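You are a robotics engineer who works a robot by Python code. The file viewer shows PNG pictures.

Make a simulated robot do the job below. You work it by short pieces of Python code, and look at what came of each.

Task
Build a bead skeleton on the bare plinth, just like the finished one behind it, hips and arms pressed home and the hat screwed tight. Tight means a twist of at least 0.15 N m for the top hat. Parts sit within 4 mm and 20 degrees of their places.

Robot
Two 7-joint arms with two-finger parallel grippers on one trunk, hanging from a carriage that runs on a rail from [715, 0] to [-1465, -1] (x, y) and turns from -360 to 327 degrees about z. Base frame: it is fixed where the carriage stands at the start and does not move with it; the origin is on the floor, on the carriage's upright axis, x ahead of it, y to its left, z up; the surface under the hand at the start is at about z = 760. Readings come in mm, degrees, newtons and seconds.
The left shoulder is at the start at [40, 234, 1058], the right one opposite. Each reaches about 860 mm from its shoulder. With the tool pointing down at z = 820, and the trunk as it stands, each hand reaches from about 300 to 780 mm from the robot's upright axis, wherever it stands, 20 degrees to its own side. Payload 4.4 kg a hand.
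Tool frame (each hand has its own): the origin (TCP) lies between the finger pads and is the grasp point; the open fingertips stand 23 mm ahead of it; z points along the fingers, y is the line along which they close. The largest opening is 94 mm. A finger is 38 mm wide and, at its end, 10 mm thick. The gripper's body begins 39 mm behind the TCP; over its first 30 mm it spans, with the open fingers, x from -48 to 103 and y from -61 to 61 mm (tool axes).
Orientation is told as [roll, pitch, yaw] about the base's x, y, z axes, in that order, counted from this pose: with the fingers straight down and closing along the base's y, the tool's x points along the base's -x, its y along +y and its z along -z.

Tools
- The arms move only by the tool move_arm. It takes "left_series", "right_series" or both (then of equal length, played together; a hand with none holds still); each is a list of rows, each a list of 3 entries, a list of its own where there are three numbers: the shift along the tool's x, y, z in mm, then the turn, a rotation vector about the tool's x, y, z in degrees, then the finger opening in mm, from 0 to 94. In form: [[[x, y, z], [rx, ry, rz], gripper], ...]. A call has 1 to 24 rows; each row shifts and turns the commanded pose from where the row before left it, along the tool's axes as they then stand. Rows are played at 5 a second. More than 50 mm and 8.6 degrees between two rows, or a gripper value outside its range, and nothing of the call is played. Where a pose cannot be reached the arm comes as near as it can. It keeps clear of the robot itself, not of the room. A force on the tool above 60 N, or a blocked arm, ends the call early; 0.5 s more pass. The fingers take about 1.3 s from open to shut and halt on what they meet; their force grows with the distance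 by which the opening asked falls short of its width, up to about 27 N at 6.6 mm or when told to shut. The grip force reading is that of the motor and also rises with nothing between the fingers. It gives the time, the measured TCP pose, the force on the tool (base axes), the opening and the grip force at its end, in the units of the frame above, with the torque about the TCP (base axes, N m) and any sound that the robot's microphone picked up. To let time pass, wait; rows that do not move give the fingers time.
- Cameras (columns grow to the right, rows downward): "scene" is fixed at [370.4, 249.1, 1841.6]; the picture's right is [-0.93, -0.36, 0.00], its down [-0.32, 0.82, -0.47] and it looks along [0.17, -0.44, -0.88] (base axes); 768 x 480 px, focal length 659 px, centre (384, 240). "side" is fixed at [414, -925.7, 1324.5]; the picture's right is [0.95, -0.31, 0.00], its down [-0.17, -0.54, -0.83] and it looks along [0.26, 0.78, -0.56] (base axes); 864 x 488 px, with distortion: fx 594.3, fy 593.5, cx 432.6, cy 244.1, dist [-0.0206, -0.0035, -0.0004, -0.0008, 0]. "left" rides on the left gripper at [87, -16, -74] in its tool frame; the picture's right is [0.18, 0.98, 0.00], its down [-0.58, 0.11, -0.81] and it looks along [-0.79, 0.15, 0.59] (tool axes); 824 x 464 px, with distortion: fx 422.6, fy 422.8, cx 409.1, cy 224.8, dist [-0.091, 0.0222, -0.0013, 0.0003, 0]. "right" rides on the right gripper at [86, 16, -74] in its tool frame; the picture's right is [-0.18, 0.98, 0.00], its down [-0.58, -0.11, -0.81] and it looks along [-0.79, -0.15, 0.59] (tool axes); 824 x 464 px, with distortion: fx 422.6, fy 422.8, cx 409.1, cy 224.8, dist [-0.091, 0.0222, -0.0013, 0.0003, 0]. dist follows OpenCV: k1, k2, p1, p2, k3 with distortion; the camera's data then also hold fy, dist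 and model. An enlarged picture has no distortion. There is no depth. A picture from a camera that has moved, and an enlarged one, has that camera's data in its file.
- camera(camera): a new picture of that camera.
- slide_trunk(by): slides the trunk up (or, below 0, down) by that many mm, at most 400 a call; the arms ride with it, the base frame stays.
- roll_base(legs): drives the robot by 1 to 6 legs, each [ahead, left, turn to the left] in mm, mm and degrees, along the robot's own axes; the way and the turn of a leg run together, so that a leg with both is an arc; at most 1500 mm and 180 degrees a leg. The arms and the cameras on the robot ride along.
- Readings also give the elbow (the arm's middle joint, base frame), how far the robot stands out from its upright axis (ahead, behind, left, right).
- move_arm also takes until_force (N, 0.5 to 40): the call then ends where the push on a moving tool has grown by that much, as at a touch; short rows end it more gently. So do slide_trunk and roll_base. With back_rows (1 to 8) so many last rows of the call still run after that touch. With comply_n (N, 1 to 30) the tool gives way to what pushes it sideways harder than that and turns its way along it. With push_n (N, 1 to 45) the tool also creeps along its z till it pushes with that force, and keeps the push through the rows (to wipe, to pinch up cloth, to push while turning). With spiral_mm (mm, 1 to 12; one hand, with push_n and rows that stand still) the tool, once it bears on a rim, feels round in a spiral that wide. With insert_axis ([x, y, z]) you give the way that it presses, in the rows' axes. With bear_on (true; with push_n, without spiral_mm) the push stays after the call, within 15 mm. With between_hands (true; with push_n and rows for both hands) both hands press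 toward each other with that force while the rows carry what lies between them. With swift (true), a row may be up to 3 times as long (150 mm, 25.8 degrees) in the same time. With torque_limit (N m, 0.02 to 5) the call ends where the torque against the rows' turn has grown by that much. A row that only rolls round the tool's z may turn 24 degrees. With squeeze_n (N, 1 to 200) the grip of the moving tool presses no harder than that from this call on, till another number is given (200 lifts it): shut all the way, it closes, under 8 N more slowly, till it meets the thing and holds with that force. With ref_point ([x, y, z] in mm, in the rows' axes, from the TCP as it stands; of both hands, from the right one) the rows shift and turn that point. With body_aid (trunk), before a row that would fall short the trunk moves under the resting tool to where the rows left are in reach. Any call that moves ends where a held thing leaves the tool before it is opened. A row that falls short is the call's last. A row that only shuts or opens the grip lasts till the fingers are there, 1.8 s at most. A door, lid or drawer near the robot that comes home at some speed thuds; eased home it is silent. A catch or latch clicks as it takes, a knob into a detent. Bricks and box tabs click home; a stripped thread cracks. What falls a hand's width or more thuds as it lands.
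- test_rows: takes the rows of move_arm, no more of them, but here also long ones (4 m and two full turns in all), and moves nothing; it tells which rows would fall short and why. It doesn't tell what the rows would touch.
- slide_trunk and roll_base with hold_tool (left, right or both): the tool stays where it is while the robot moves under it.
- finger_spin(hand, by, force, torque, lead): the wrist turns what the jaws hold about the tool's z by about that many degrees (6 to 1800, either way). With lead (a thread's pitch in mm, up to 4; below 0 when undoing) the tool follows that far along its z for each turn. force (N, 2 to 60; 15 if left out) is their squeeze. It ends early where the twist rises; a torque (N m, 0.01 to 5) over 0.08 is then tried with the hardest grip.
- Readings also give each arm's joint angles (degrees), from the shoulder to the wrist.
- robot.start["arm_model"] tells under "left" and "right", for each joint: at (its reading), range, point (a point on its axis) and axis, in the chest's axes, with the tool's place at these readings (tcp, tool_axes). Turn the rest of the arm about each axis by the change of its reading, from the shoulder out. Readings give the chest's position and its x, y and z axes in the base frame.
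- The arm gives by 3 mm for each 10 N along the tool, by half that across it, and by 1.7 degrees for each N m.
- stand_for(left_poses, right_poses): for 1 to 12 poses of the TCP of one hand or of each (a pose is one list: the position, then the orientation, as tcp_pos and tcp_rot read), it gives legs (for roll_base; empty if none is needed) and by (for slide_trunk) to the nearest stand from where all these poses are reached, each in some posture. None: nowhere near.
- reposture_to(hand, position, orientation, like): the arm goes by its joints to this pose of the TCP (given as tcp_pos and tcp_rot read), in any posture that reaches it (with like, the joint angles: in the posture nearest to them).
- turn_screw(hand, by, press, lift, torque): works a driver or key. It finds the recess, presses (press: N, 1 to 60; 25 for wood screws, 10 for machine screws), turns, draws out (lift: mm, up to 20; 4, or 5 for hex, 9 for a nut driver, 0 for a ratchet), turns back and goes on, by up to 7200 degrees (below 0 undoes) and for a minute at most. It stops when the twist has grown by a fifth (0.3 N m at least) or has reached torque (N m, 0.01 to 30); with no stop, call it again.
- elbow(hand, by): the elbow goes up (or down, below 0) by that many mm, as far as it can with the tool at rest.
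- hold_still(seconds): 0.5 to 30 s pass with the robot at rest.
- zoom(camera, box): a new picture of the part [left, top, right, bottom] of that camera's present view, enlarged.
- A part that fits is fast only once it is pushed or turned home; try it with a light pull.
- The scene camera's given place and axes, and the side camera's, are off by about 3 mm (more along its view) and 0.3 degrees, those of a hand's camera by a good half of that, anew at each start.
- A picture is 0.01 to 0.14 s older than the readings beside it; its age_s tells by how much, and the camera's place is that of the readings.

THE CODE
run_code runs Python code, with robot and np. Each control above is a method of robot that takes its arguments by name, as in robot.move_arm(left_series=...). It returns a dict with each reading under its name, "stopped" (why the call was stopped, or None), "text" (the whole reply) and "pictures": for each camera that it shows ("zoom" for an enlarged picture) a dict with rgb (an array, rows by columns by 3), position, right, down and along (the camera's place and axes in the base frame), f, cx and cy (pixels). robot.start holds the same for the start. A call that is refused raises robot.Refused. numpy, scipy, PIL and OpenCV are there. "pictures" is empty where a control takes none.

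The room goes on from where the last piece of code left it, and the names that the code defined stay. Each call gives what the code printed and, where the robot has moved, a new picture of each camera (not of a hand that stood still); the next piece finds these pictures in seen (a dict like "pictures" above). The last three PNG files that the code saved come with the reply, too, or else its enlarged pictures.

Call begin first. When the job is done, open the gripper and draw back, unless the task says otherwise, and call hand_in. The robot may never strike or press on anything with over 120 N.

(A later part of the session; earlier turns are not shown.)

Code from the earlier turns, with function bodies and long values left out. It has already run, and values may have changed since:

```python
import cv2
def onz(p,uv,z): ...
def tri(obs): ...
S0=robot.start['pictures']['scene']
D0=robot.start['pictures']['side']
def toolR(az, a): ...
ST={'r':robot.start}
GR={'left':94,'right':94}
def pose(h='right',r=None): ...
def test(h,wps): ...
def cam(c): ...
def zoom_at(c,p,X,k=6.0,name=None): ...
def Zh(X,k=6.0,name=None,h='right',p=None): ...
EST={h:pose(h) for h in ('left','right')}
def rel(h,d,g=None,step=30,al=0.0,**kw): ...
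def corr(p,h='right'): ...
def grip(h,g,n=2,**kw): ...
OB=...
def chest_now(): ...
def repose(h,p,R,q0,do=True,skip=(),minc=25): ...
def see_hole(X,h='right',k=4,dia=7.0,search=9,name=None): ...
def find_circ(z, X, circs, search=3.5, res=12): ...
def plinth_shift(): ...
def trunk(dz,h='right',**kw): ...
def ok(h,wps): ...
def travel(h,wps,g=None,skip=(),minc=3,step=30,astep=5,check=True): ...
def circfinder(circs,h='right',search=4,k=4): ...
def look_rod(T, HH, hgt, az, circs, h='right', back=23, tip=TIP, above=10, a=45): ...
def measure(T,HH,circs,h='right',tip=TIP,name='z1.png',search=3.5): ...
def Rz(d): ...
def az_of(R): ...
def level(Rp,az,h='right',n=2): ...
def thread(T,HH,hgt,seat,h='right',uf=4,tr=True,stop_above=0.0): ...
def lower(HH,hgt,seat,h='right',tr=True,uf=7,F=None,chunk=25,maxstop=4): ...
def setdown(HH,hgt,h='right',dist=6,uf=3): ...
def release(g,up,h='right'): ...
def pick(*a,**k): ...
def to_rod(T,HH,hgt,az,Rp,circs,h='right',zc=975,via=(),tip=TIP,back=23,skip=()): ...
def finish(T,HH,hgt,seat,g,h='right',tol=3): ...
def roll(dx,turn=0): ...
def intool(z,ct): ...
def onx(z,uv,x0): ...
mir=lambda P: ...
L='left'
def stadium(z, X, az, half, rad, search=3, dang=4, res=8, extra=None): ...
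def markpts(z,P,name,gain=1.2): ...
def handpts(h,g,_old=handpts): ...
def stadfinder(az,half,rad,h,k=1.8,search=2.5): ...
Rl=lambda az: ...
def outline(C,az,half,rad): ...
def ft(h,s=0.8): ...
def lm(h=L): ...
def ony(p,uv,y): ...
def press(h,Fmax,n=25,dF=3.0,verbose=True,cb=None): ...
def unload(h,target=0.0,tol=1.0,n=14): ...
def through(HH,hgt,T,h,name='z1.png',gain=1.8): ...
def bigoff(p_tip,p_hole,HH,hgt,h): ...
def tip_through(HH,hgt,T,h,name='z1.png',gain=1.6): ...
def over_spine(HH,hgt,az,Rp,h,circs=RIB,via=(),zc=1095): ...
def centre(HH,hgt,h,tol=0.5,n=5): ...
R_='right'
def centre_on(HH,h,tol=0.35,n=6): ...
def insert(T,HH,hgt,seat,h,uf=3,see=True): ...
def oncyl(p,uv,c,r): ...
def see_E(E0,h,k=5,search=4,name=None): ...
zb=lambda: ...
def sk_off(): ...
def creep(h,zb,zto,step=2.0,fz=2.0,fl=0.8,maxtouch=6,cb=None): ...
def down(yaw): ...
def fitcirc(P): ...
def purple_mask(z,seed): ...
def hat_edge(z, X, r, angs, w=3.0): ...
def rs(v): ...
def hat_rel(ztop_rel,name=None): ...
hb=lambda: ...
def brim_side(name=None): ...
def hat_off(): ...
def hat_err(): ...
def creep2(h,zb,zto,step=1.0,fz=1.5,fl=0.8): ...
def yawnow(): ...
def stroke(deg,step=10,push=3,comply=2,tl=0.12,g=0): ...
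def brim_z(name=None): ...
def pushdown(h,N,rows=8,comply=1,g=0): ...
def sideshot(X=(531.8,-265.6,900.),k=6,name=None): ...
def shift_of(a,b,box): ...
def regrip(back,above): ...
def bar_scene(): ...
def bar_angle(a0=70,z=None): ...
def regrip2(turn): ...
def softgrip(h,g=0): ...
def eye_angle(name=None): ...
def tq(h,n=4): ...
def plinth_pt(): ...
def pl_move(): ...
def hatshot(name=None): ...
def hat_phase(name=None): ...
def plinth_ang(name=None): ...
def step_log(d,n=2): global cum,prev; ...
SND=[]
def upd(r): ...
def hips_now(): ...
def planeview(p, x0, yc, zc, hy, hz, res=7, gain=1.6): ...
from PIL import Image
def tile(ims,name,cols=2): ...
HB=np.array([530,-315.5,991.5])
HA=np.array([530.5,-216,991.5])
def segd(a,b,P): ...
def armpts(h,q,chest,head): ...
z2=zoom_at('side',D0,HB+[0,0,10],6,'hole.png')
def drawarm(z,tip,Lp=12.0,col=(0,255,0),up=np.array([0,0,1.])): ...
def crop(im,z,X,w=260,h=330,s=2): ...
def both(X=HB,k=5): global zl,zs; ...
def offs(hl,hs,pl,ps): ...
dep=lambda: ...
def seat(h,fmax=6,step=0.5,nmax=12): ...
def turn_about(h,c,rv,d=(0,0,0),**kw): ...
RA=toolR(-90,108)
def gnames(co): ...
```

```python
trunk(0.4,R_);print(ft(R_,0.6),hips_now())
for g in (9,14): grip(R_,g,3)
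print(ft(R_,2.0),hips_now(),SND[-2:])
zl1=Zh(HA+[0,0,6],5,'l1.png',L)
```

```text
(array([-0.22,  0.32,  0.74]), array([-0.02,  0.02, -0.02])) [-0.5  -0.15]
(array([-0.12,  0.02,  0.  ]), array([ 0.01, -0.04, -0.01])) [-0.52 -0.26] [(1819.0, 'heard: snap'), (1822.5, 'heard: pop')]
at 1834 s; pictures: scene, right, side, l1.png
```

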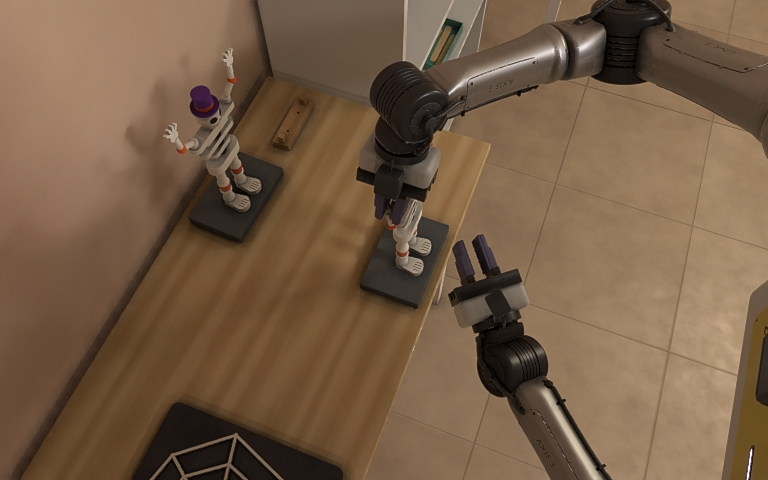

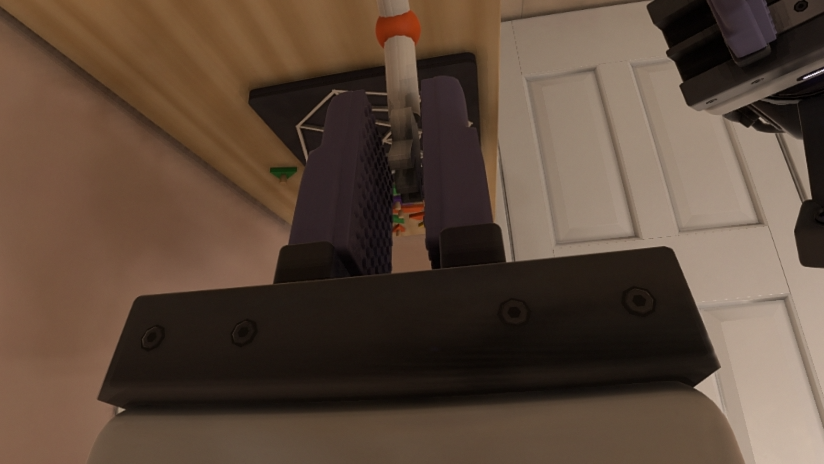

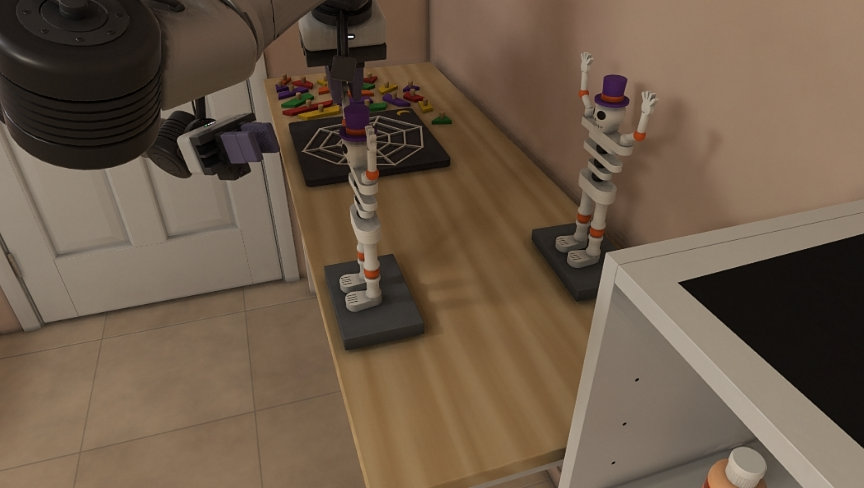

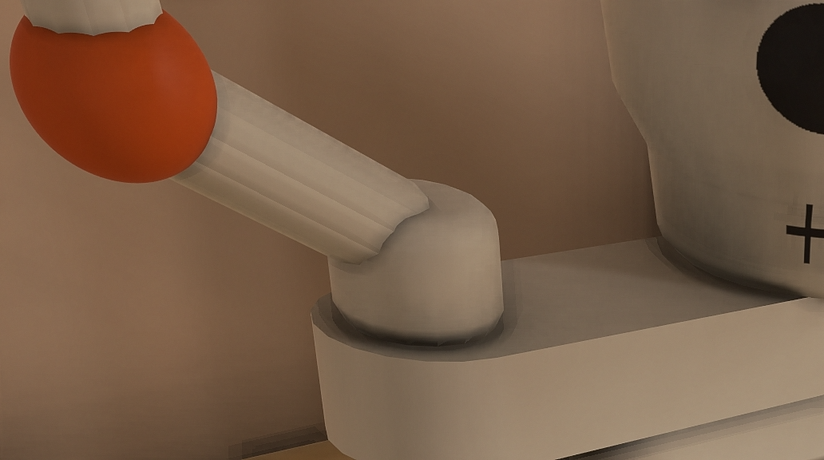

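```python
n0=len(SND)
upd(robot.move_arm(right_series=[[[0,0,0],[0,0,0],0]]*5,squeeze_n=2));GR[R_]=0
print(ft(R_,0.8),hips_now(),SND[n0:],ST['r']['right_finger_gap'])
for g in (9,14): grip(R_,g,3)
print(ft(R_,1.5),hips_now(),SND[n0:])
```

```text
!! heard: snap
(array([-0.28, -0.16,  0.11]), array([ 0.04,  0.02, -0.01])) [-0.58 -0.59] [(1835.9, 'heard: snap')] 5.7
(array([-0.12, -0.03,  0.16]), array([ 0.01,  0.  , -0.01])) [-0.59 -0.59] [(1835.9, 'heard: snap')]
at 1840 s; pictures: scene, side, 3124_zoom.png, 3128_zoom.png
```

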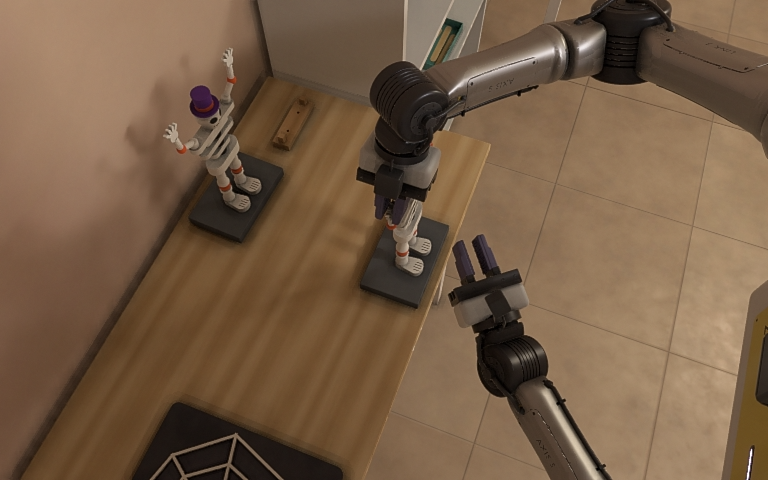

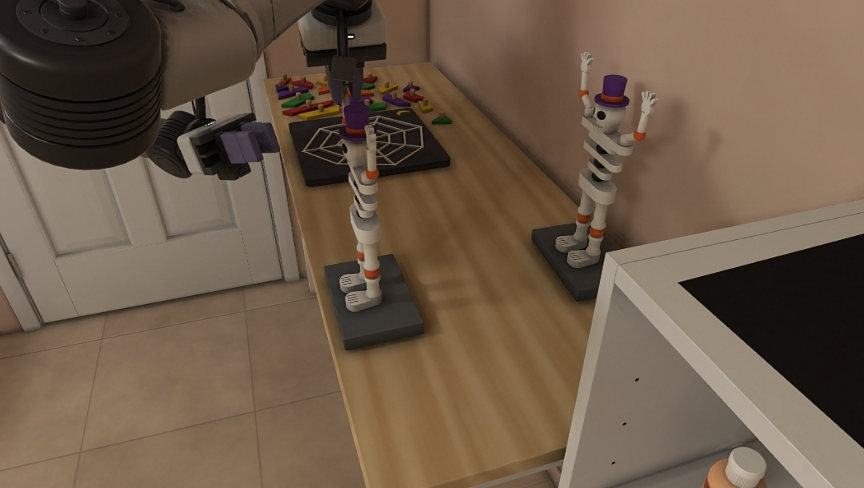

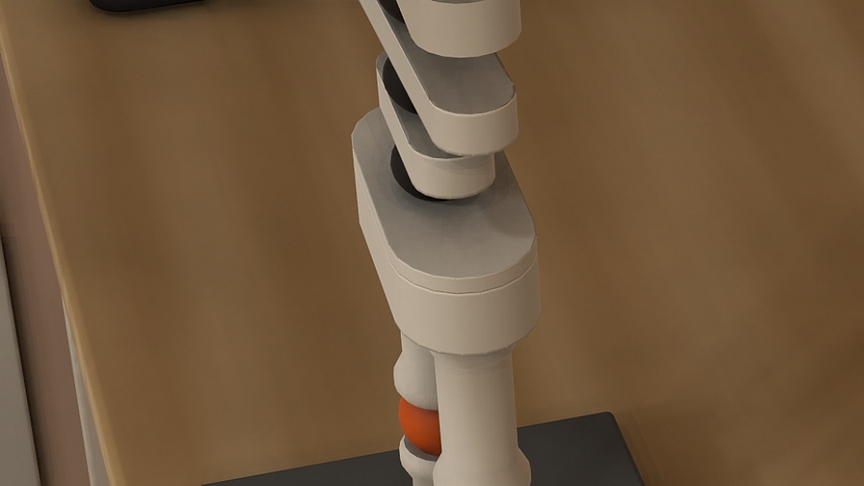

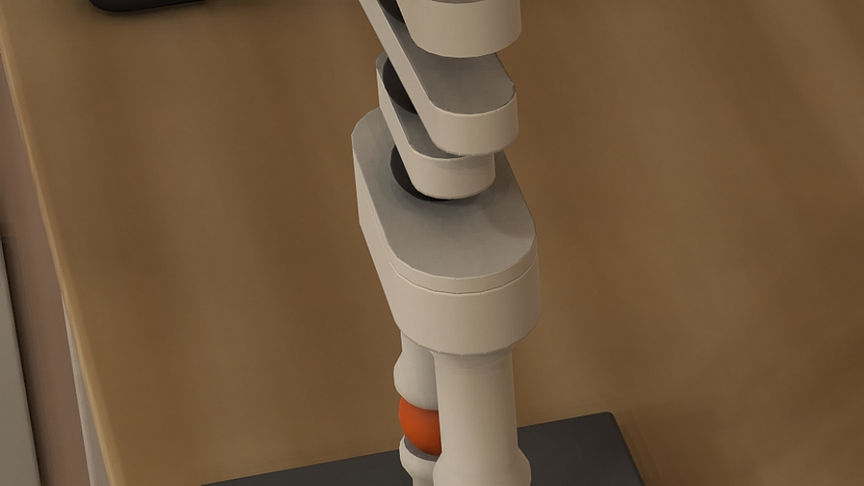

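```python
upd(robot.move_arm(right_series=[[[0,0,0],[0,0,0],24]]*3,squeeze_n=200));GR[R_]=24
trunk(70,R_,until_force=3)
OB['myA']=('b',[521,-225,991],[540,-171,1078])
travel(R_,[((530,-194,1175),RA),((470,-330,1200),toolR(-60,100)),((430,-450,1200),toolR(-20,90))],step=30)
print(pose(R_)[0],pose(L)[0],hips_now(),SND[-2:])
```

```text
clear [(55, 'fing-myA'), (80, 'fing-head'), (89, 'fing-myB'), (108, 'fing-spine')]
[ 430.4 -449.3 1198.8] [ 408.6 -191.3 1074.4] [-0.73 -0.66] [(1822.5, 'heard: pop'), (1835.9, 'heard: snap')]
at 1851 s; pictures: scene, right, left, side, 3136_zoom.png
```

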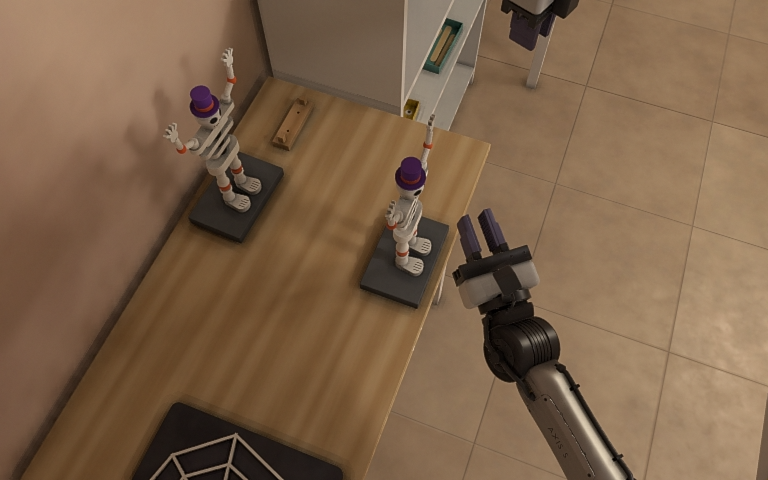

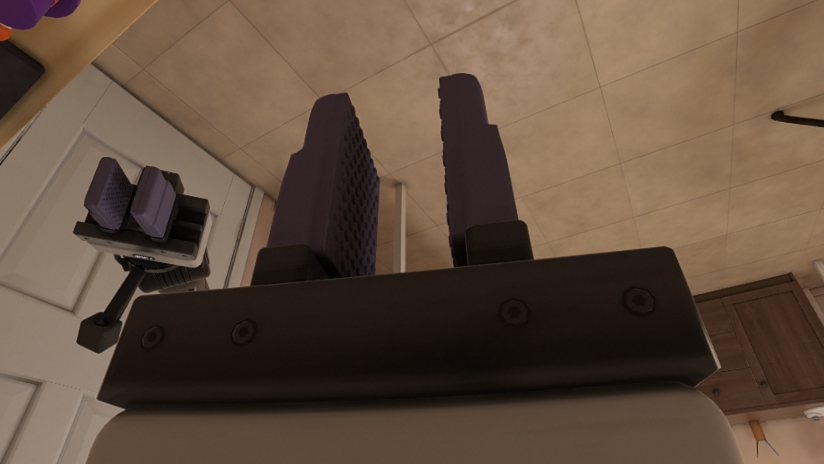

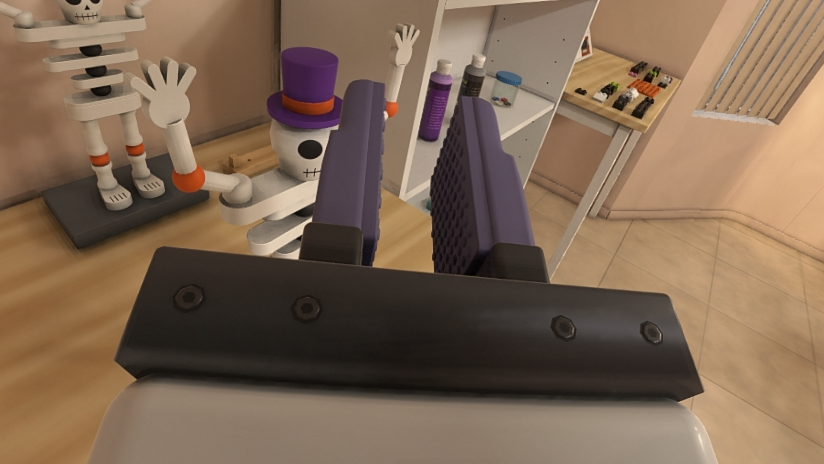

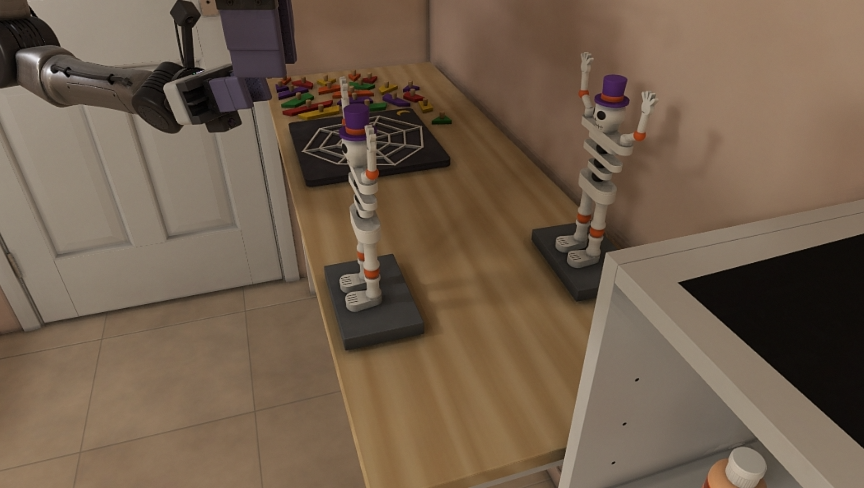

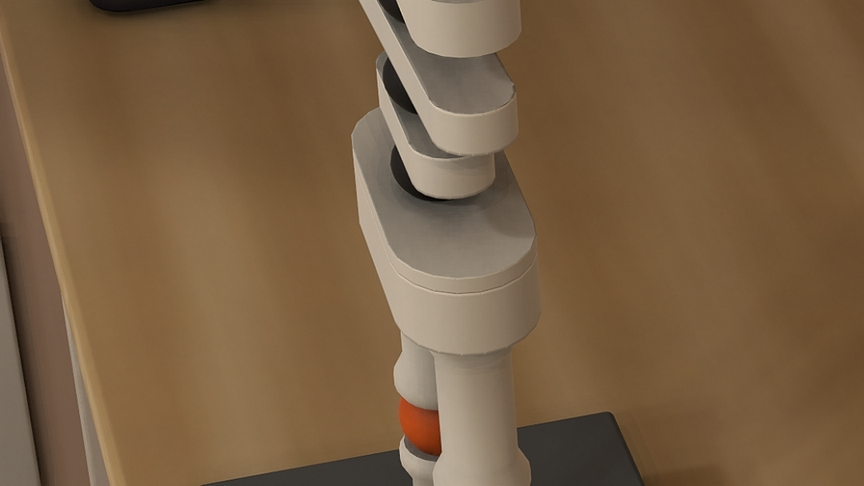

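```python
roll(-270)
trunk(-110,R_)
print(pose(L)[0],pose(R_)[0])
Pl=EST[L][0]
travel(L,[((Pl[0]+30,-190,930),toolR(-38,-24))],g=20,step=25)
pl=corr(cam(L),L)
zf=Zh(np.array([531,-265.7,930.]),1.55,'f.png',L)
```

```text
base [-235.9, 0.7, -0.5] [-235.7, -1.6, 1422.0]
[ 144.2 -189.   964.5] [ 167.3 -448.6 1090.3]
Traceback (most recent call last):
  File "code219", line 5, in <module>
    travel(L,[((Pl[0]+30,-190,930),toolR(-38,-24))],g=20,step=25)
    ~~~~~~^^^^^^^^^^^^^^^^^^^^^^^^^^^^^^^^^^^^^^^^^^^^^^^^^^^^^^^
  File "code43", line 8, in travel
    ok(h,wps)
    ~~^^^^^^^
  File "code43", line 5, in ok
    if 'every row' not in t: raise RuntimeError(t)
                             ^^^^^^^^^^^^^^^^^^^^^
RuntimeError: left hand would fall short: row 1 (row 1: the arm would meet the robot's body; short by 43.0 mm and 13.0 degrees; another posture of the arm reaches the last pose; with body_aid the robot looks for a place from which the rows are in reach)
at 1855 s; pictures: scene, right, left, side
```

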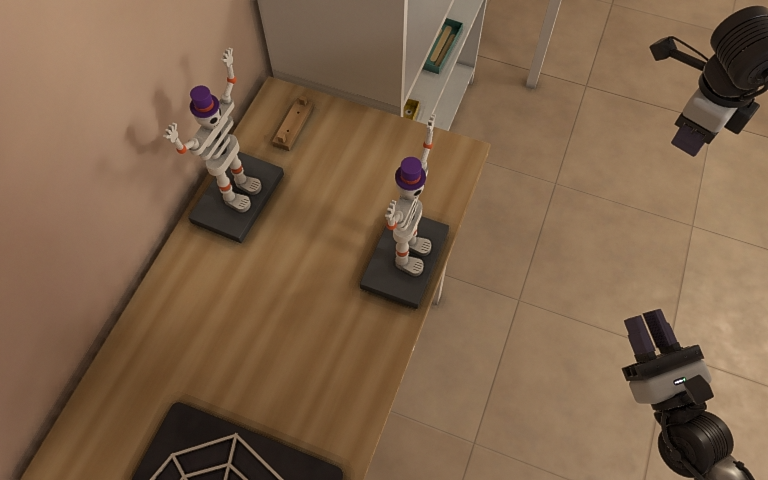

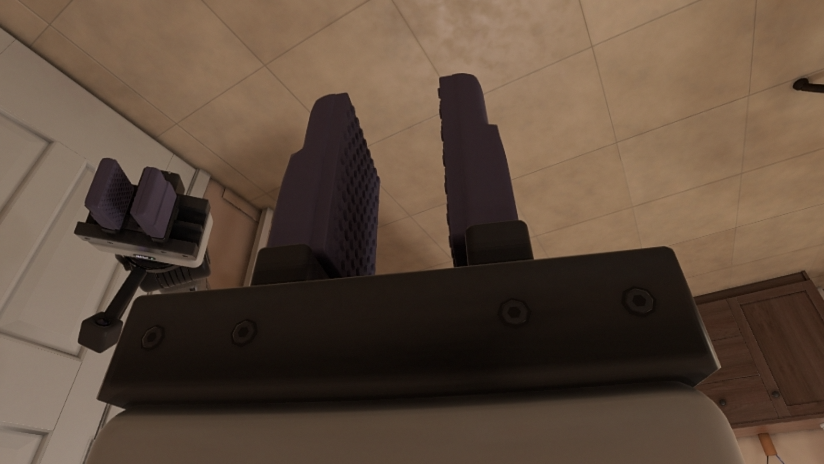

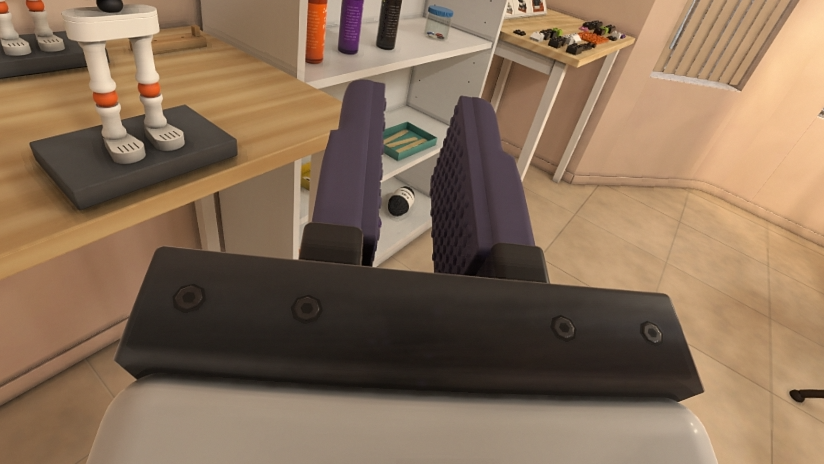

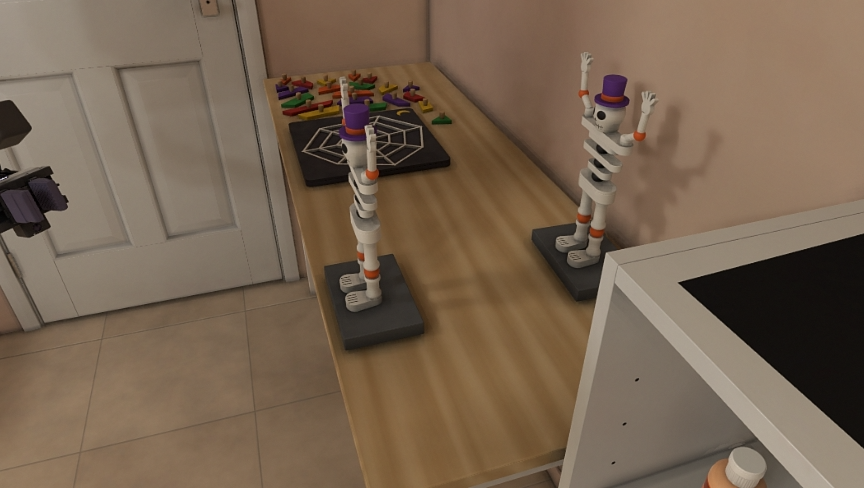

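```python
for t_,R_t in (((230,-150,1060),toolR(-45,-24)),((230,-120,1060),toolR(-45,-20)),((250,-100,1080),toolR(-50,-15))):
    tx=test(L,[(t_,R_t)]);print(t_,tx)
    if 'every row' in tx:
        travel(L,[(t_,R_t)],g=20,step=25);break
pl=corr(cam(L),L)
a_=planeview(pl,531,-265.7,930,110,160,res=3,gain=1.2);b_=planeview(pl,875,-273.5,930,110,160,res=3,gain=1.2)
tile([a_,b_],'cmp.png')
sp=robot.start['pictures']
tile([sp[c]['rgb'] for c in ('scene','side','left','right')],'start.png')
```

```text
(230, -150, 1060) every row is in reach
  clear [(257, 'fing-myA'), (262, 'fing-skel'), (264, 'fing-head'), (284, 'body-myA')]
at 1857 s; pictures: scene, left, side, cmp.png, start.png
```

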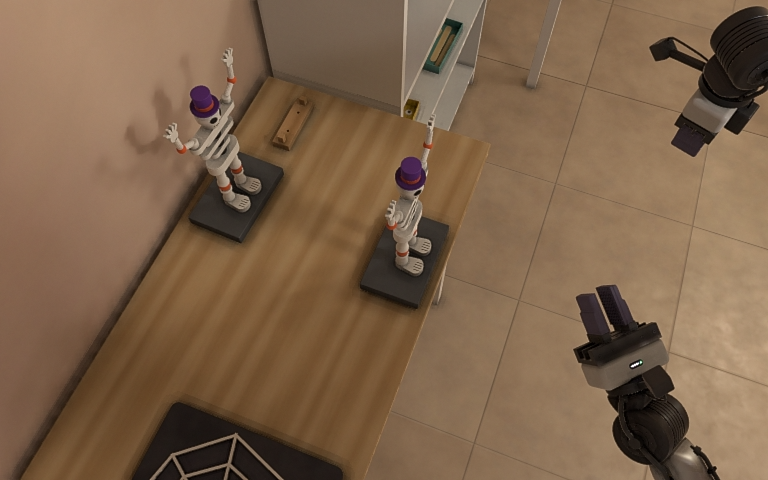

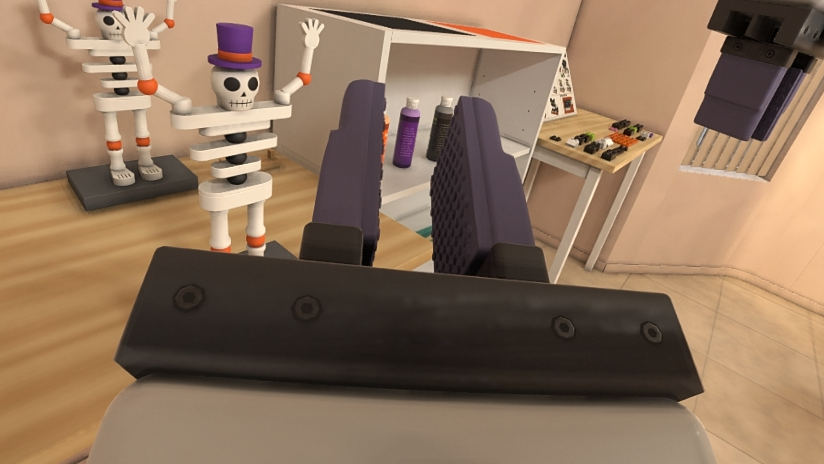

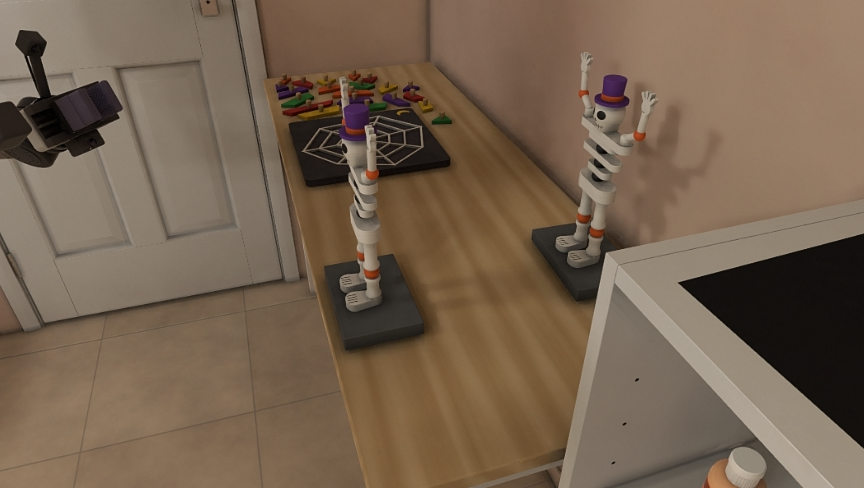

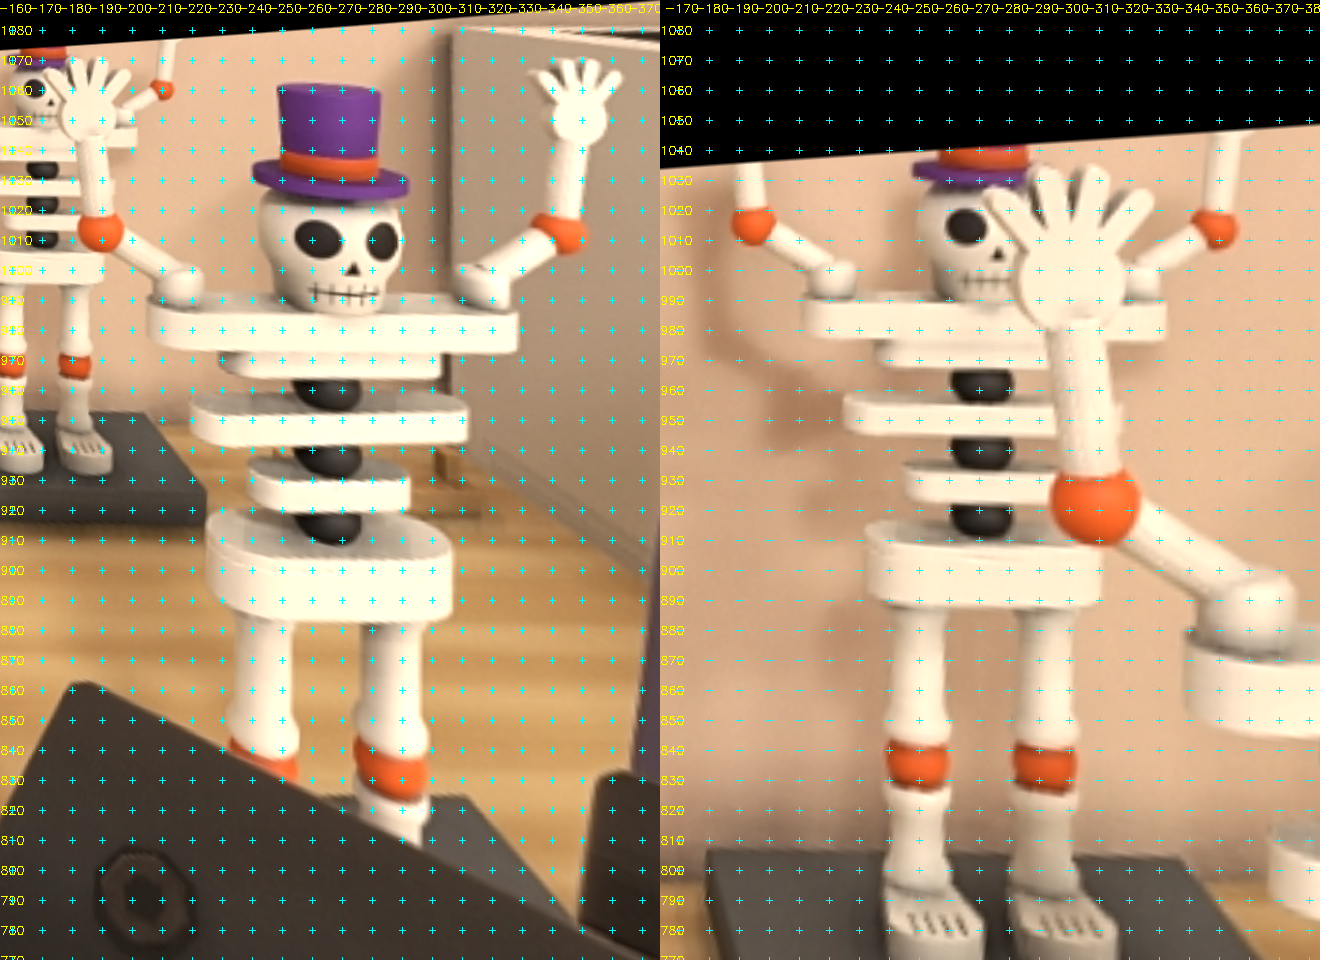

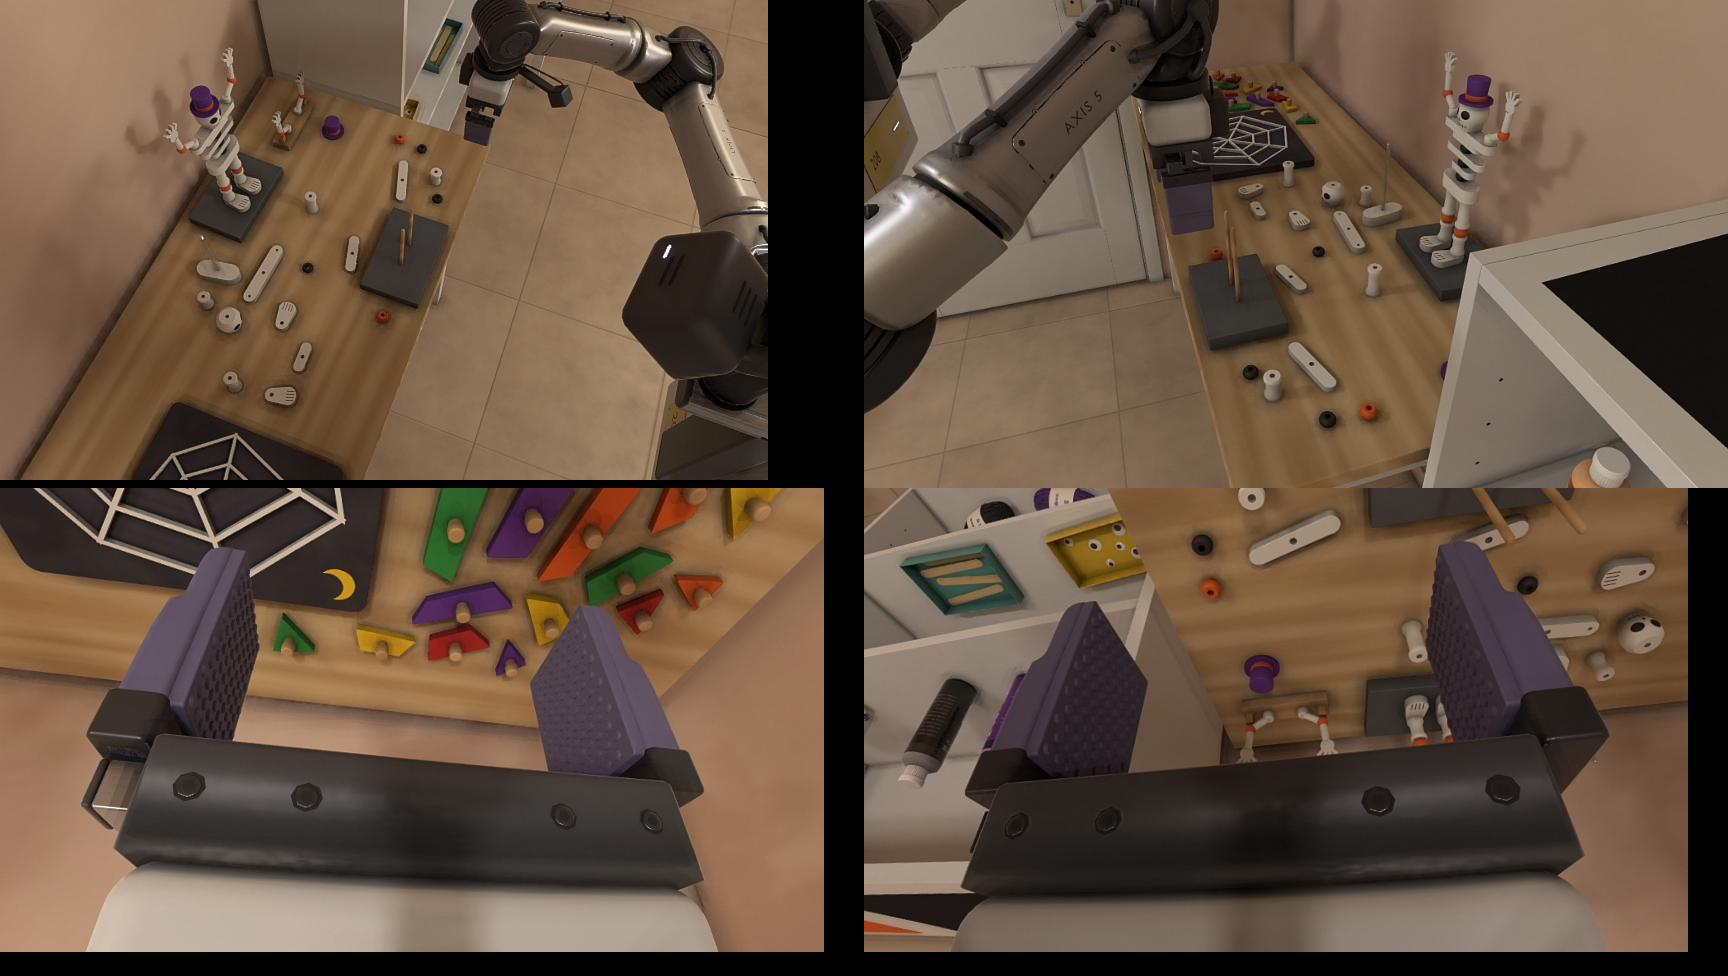

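```python
zm=zoom_at('scene',S0,np.array([531,-265.7,950.]),2.3)
zm2=zoom_at('scene',S0,np.array([875,-273.5,950.]),2.3)
zd=zoom_at('side',D0,np.array([531,-265.7,1000.]),3.0)
zd2=zoom_at('side',D0,np.array([531,-265.7,860.]),3.0)
def up2(i): return cv2.resize(np.ascontiguousarray(i[...,:3]),None,fx=1.6,fy=1.6,interpolation=cv2.INTER_CUBIC)
tile([up2(zm['rgb'][:,230:540]),up2(zm2['rgb'][:,230:540])],'sc.png')
tile([up2(zd['rgb'][:,280:580]),up2(zd2['rgb'][:,280:580])],'sd.png')
zf=Zh(np.array([531,-265.7,975.]),2.0,'f.png',L)
```

```text
at 1857 s; pictures: sc.png, sd.png, f.png
```

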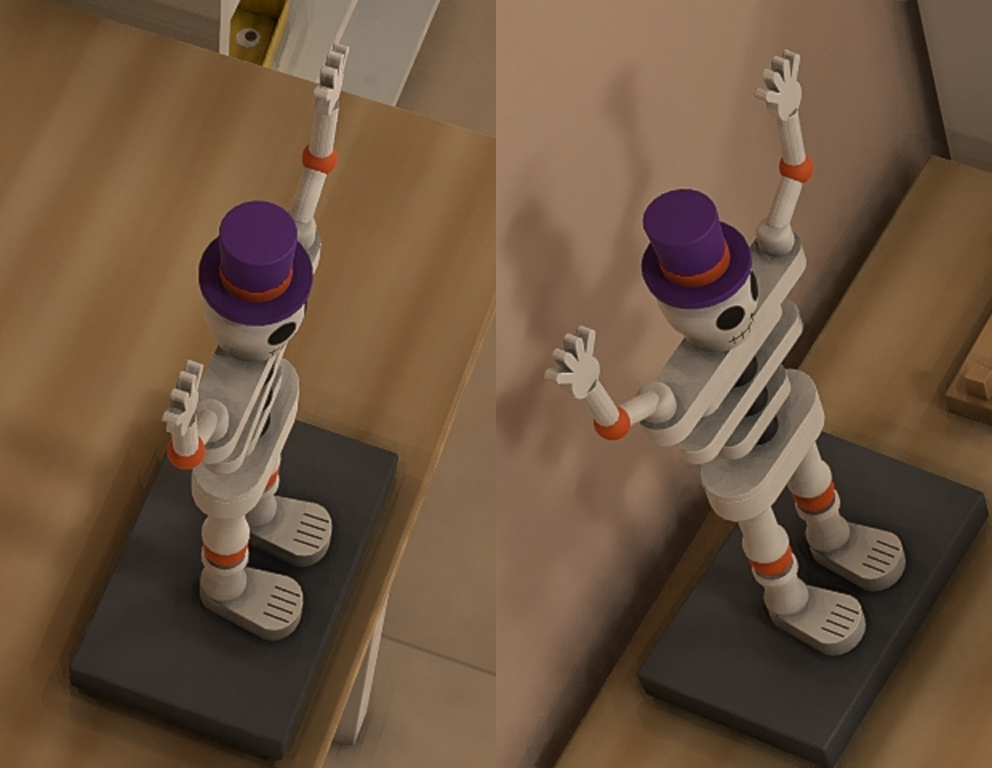

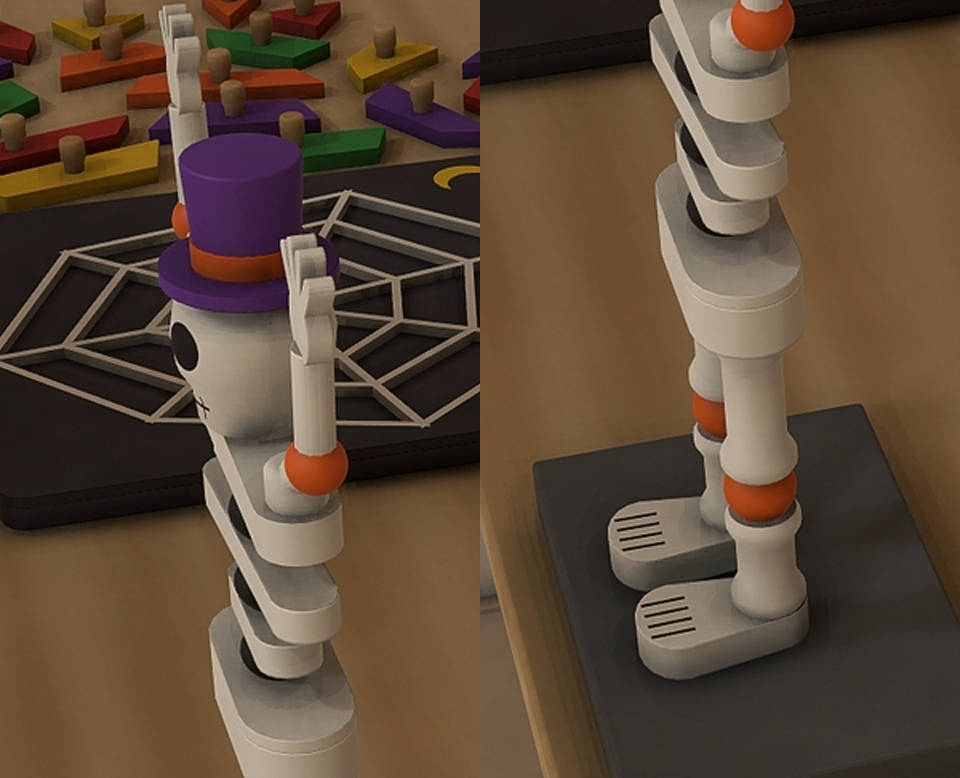

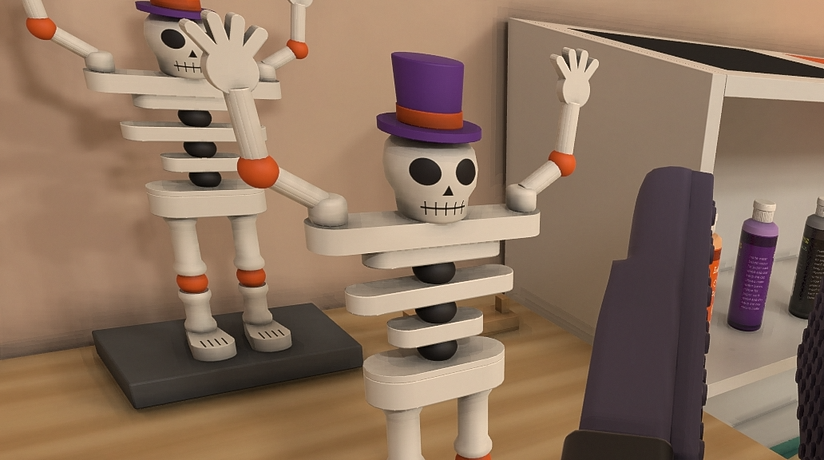

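```python
f_=lambda u,v:((u+.5)/1.6-.5+230,(v+.5)/1.6-.5)
EA,e1=tri([(zm,f_(185,453)),(zf,(258.5,172))]);EB,e2=tri([(zm,f_(319.5,159)),(zf,(562.5,164))])
print('elbows',EA.round(1),e1,EB.round(1),e2,'line',np.degrees(np.arctan2(*(EA-EB)[[1,0]])).round(1),'span',np.linalg.norm(EA-EB).round(1))
c1,c2,c3=[onz(zm,f_(*u),782) for u in ((71,669),(285,742),(397,456))]
print('plinth long edge',np.degrees(np.arctan2(*(c2-c3)[[1,0]])).round(1),'centre',((c1+c3)/2).round(1))
g_=lambda u,v:((u-496+.5)/1.6-.5+230,(v+.5)/1.6-.5)
MA,MB=onz(zm2,g_(611,422),EA[2]),onz(zm2,g_(795.5,169),EB[2]);sA,sB_=onz(zm,f_(185,453),EA[2]),onz(zm,f_(319.5,159),EB[2])
m1,m2,m3=[onz(zm2,g_(*u),782) for u in ((639,676),(829,751),(984,492))]
print('model: elbow line',np.degrees(np.arctan2(*(MA-MB)[[1,0]])).round(1),'span',np.linalg.norm(MA-MB).round(1),'plinth edge',np.degrees(np.arctan2(*(m2-m3)[[1,0]])).round(1))
print('mine scene only: elbow line',np.degrees(np.arctan2(*(sA-sB_)[[1,0]])).round(1))
zz=zoom_at('scene',S0,np.array([531,-262,960.]),6)
Image.fromarray(np.clip(up2(zz['rgb'][:,180:600])*1.3,0,255).astype(np.uint8)).save('ribs.png')
try: print(eye_angle())
except Exception as ex: print(ex)
print(hips_now(),SND[-2:])
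```

```text
elbows [ 531.5 -190.5 1012.2] [0.94, 0.94] [ 530.3 -343.5 1011.9] [1.33, 1.33] line 89.5 span 153.1
plinth long edge 90.1 centre [ 530.3 -267.   782. ]
model: elbow line 87.2 span 152.1 plinth edge 88.4
mine scene only: elbow line 89.4
  skull faces about 170.2 16.3
170.2
[-0.61 -0.65] [(1822.5, 'heard: pop'), (1835.9, 'heard: snap')]
at 1857 s; pictures: ribs.png
```

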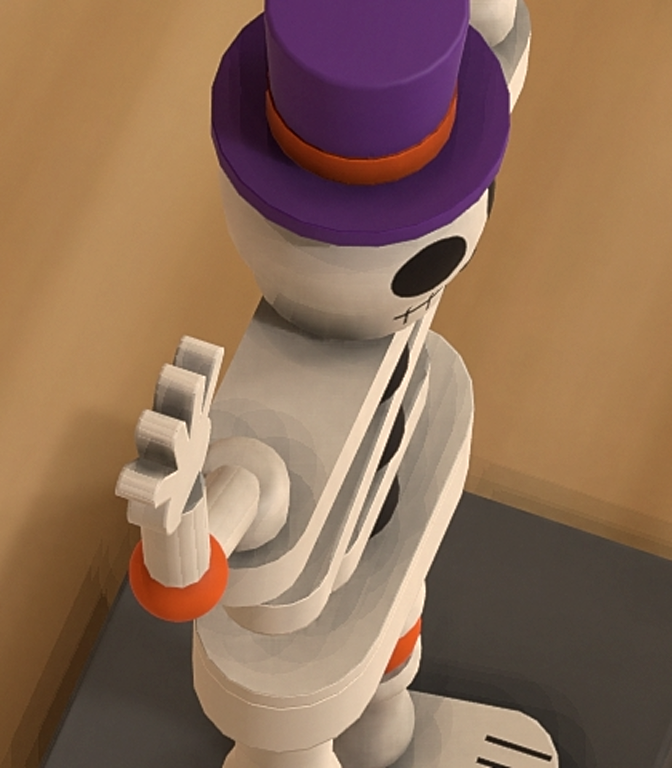

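```python
n0=len(SND);ft(R_,5)
z2n=zoom_at('side',D0,HB+[0,0,10],6)
print('brim',(shift_of(z2,z2n,(270,0,420,45))/5.06).round(2),'eye',(shift_of(z2,z2n,(285,50,345,180))/5.06).round(2),'bar end',(shift_of(z2,z2n,(395,310,515,370))/5.06).round(2))
cr=lambda z:cv2.resize(np.clip(z['rgb'][0:200,260:520,:3]*1.6,0,255).astype(np.uint8),None,fx=2.5,fy=2.5,interpolation=cv2.INTER_CUBIC)
tile([cr(z2),cr(z2n)],'hatcmp.png')
za_=zoom_at('side',D0,np.array([531,-265.7,1035.]),6);zb_=zoom_at('side',D0,np.array([875,-273.5,1035.]),6)
tile([za_['rgb'][:,250:620],zb_['rgb'][:,250:620]],'hats.png')
print(hips_now(),SND[n0:])
```

```text
brim [ 0.32 -0.13] eye [ 0.01 -0.01] bar end [-0.19  0.03]
[-0.61 -0.65] []
at 1862 s; pictures: scene, side, hatcmp.png, hats.png
```

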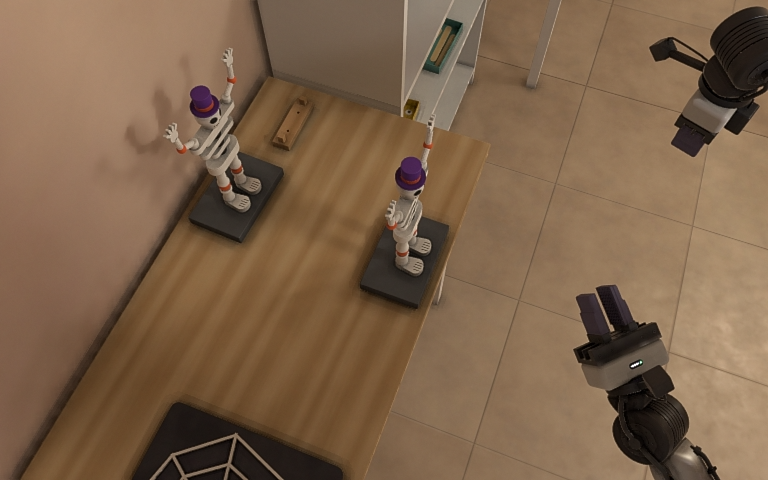

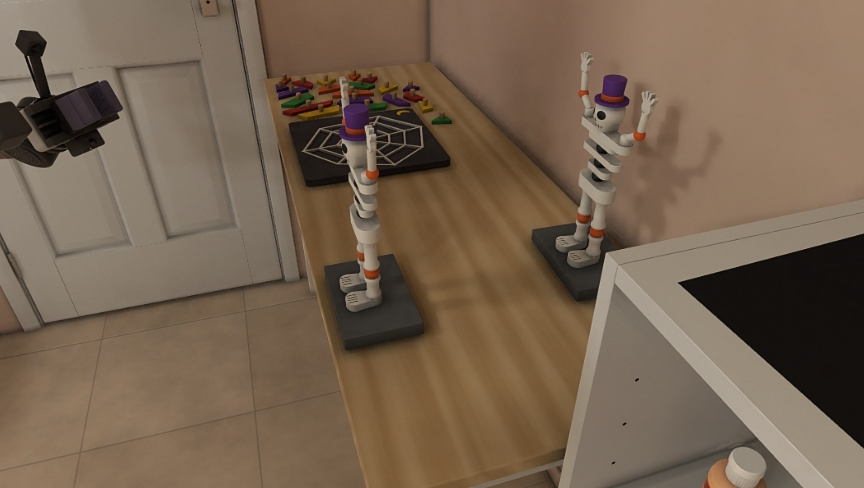

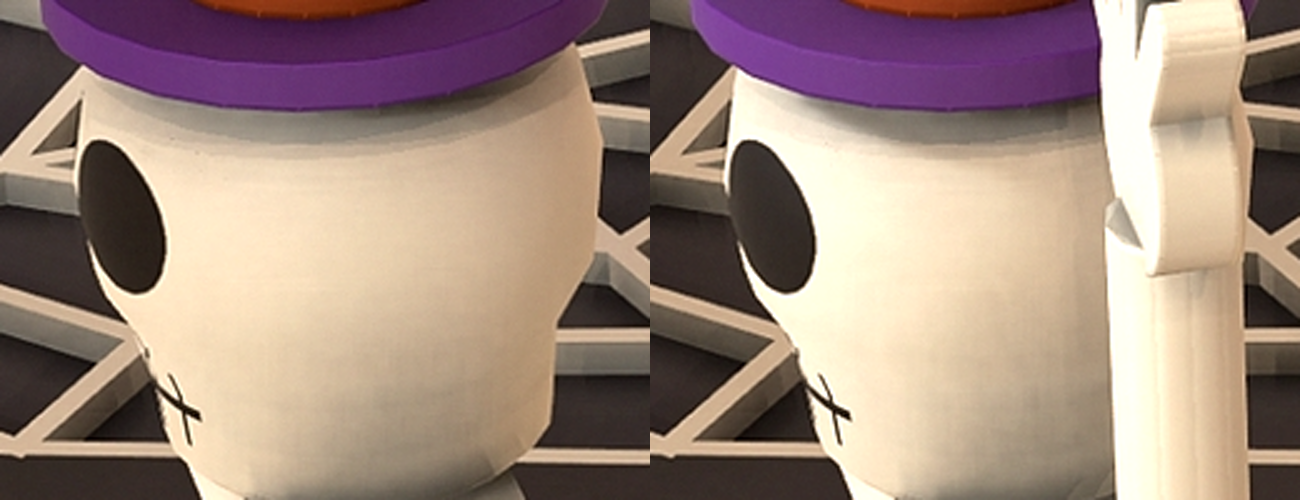

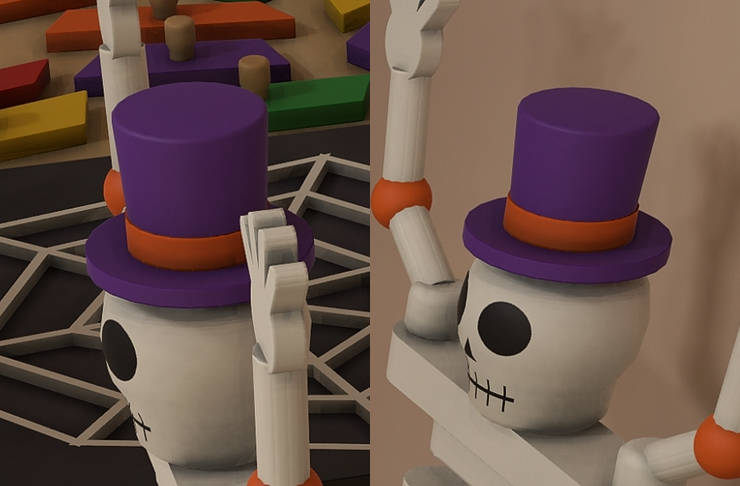

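```python
n0=len(SND)
upd(robot.move_arm(left_series=[[[0,0,0],[0,0,0],90]]*4,right_series=[[[0,0,0],[0,0,0],90]]*4));GR[L]=GR[R_]=90
ft(R_,3)
print(pose(L)[0],pose(R_)[0],ST['r']['left_finger_gap'],ST['r']['right_finger_gap'],hips_now(),SND[n0:],SND)
```

```text
[ 229.2 -149.8 1060.5] [ 169.  -446.6 1089.5] 89.6 90.2 [-0.59 -0.63] [] [(1684.7, 'heard: snap, pop'), (1802.2, 'heard: snap'), (1819.0, 'heard: snap'), (1822.5, 'heard: pop'), (1835.9, 'heard: snap')]
at 1867 s; pictures: scene, right, left, side, 3164_zoom.png
```

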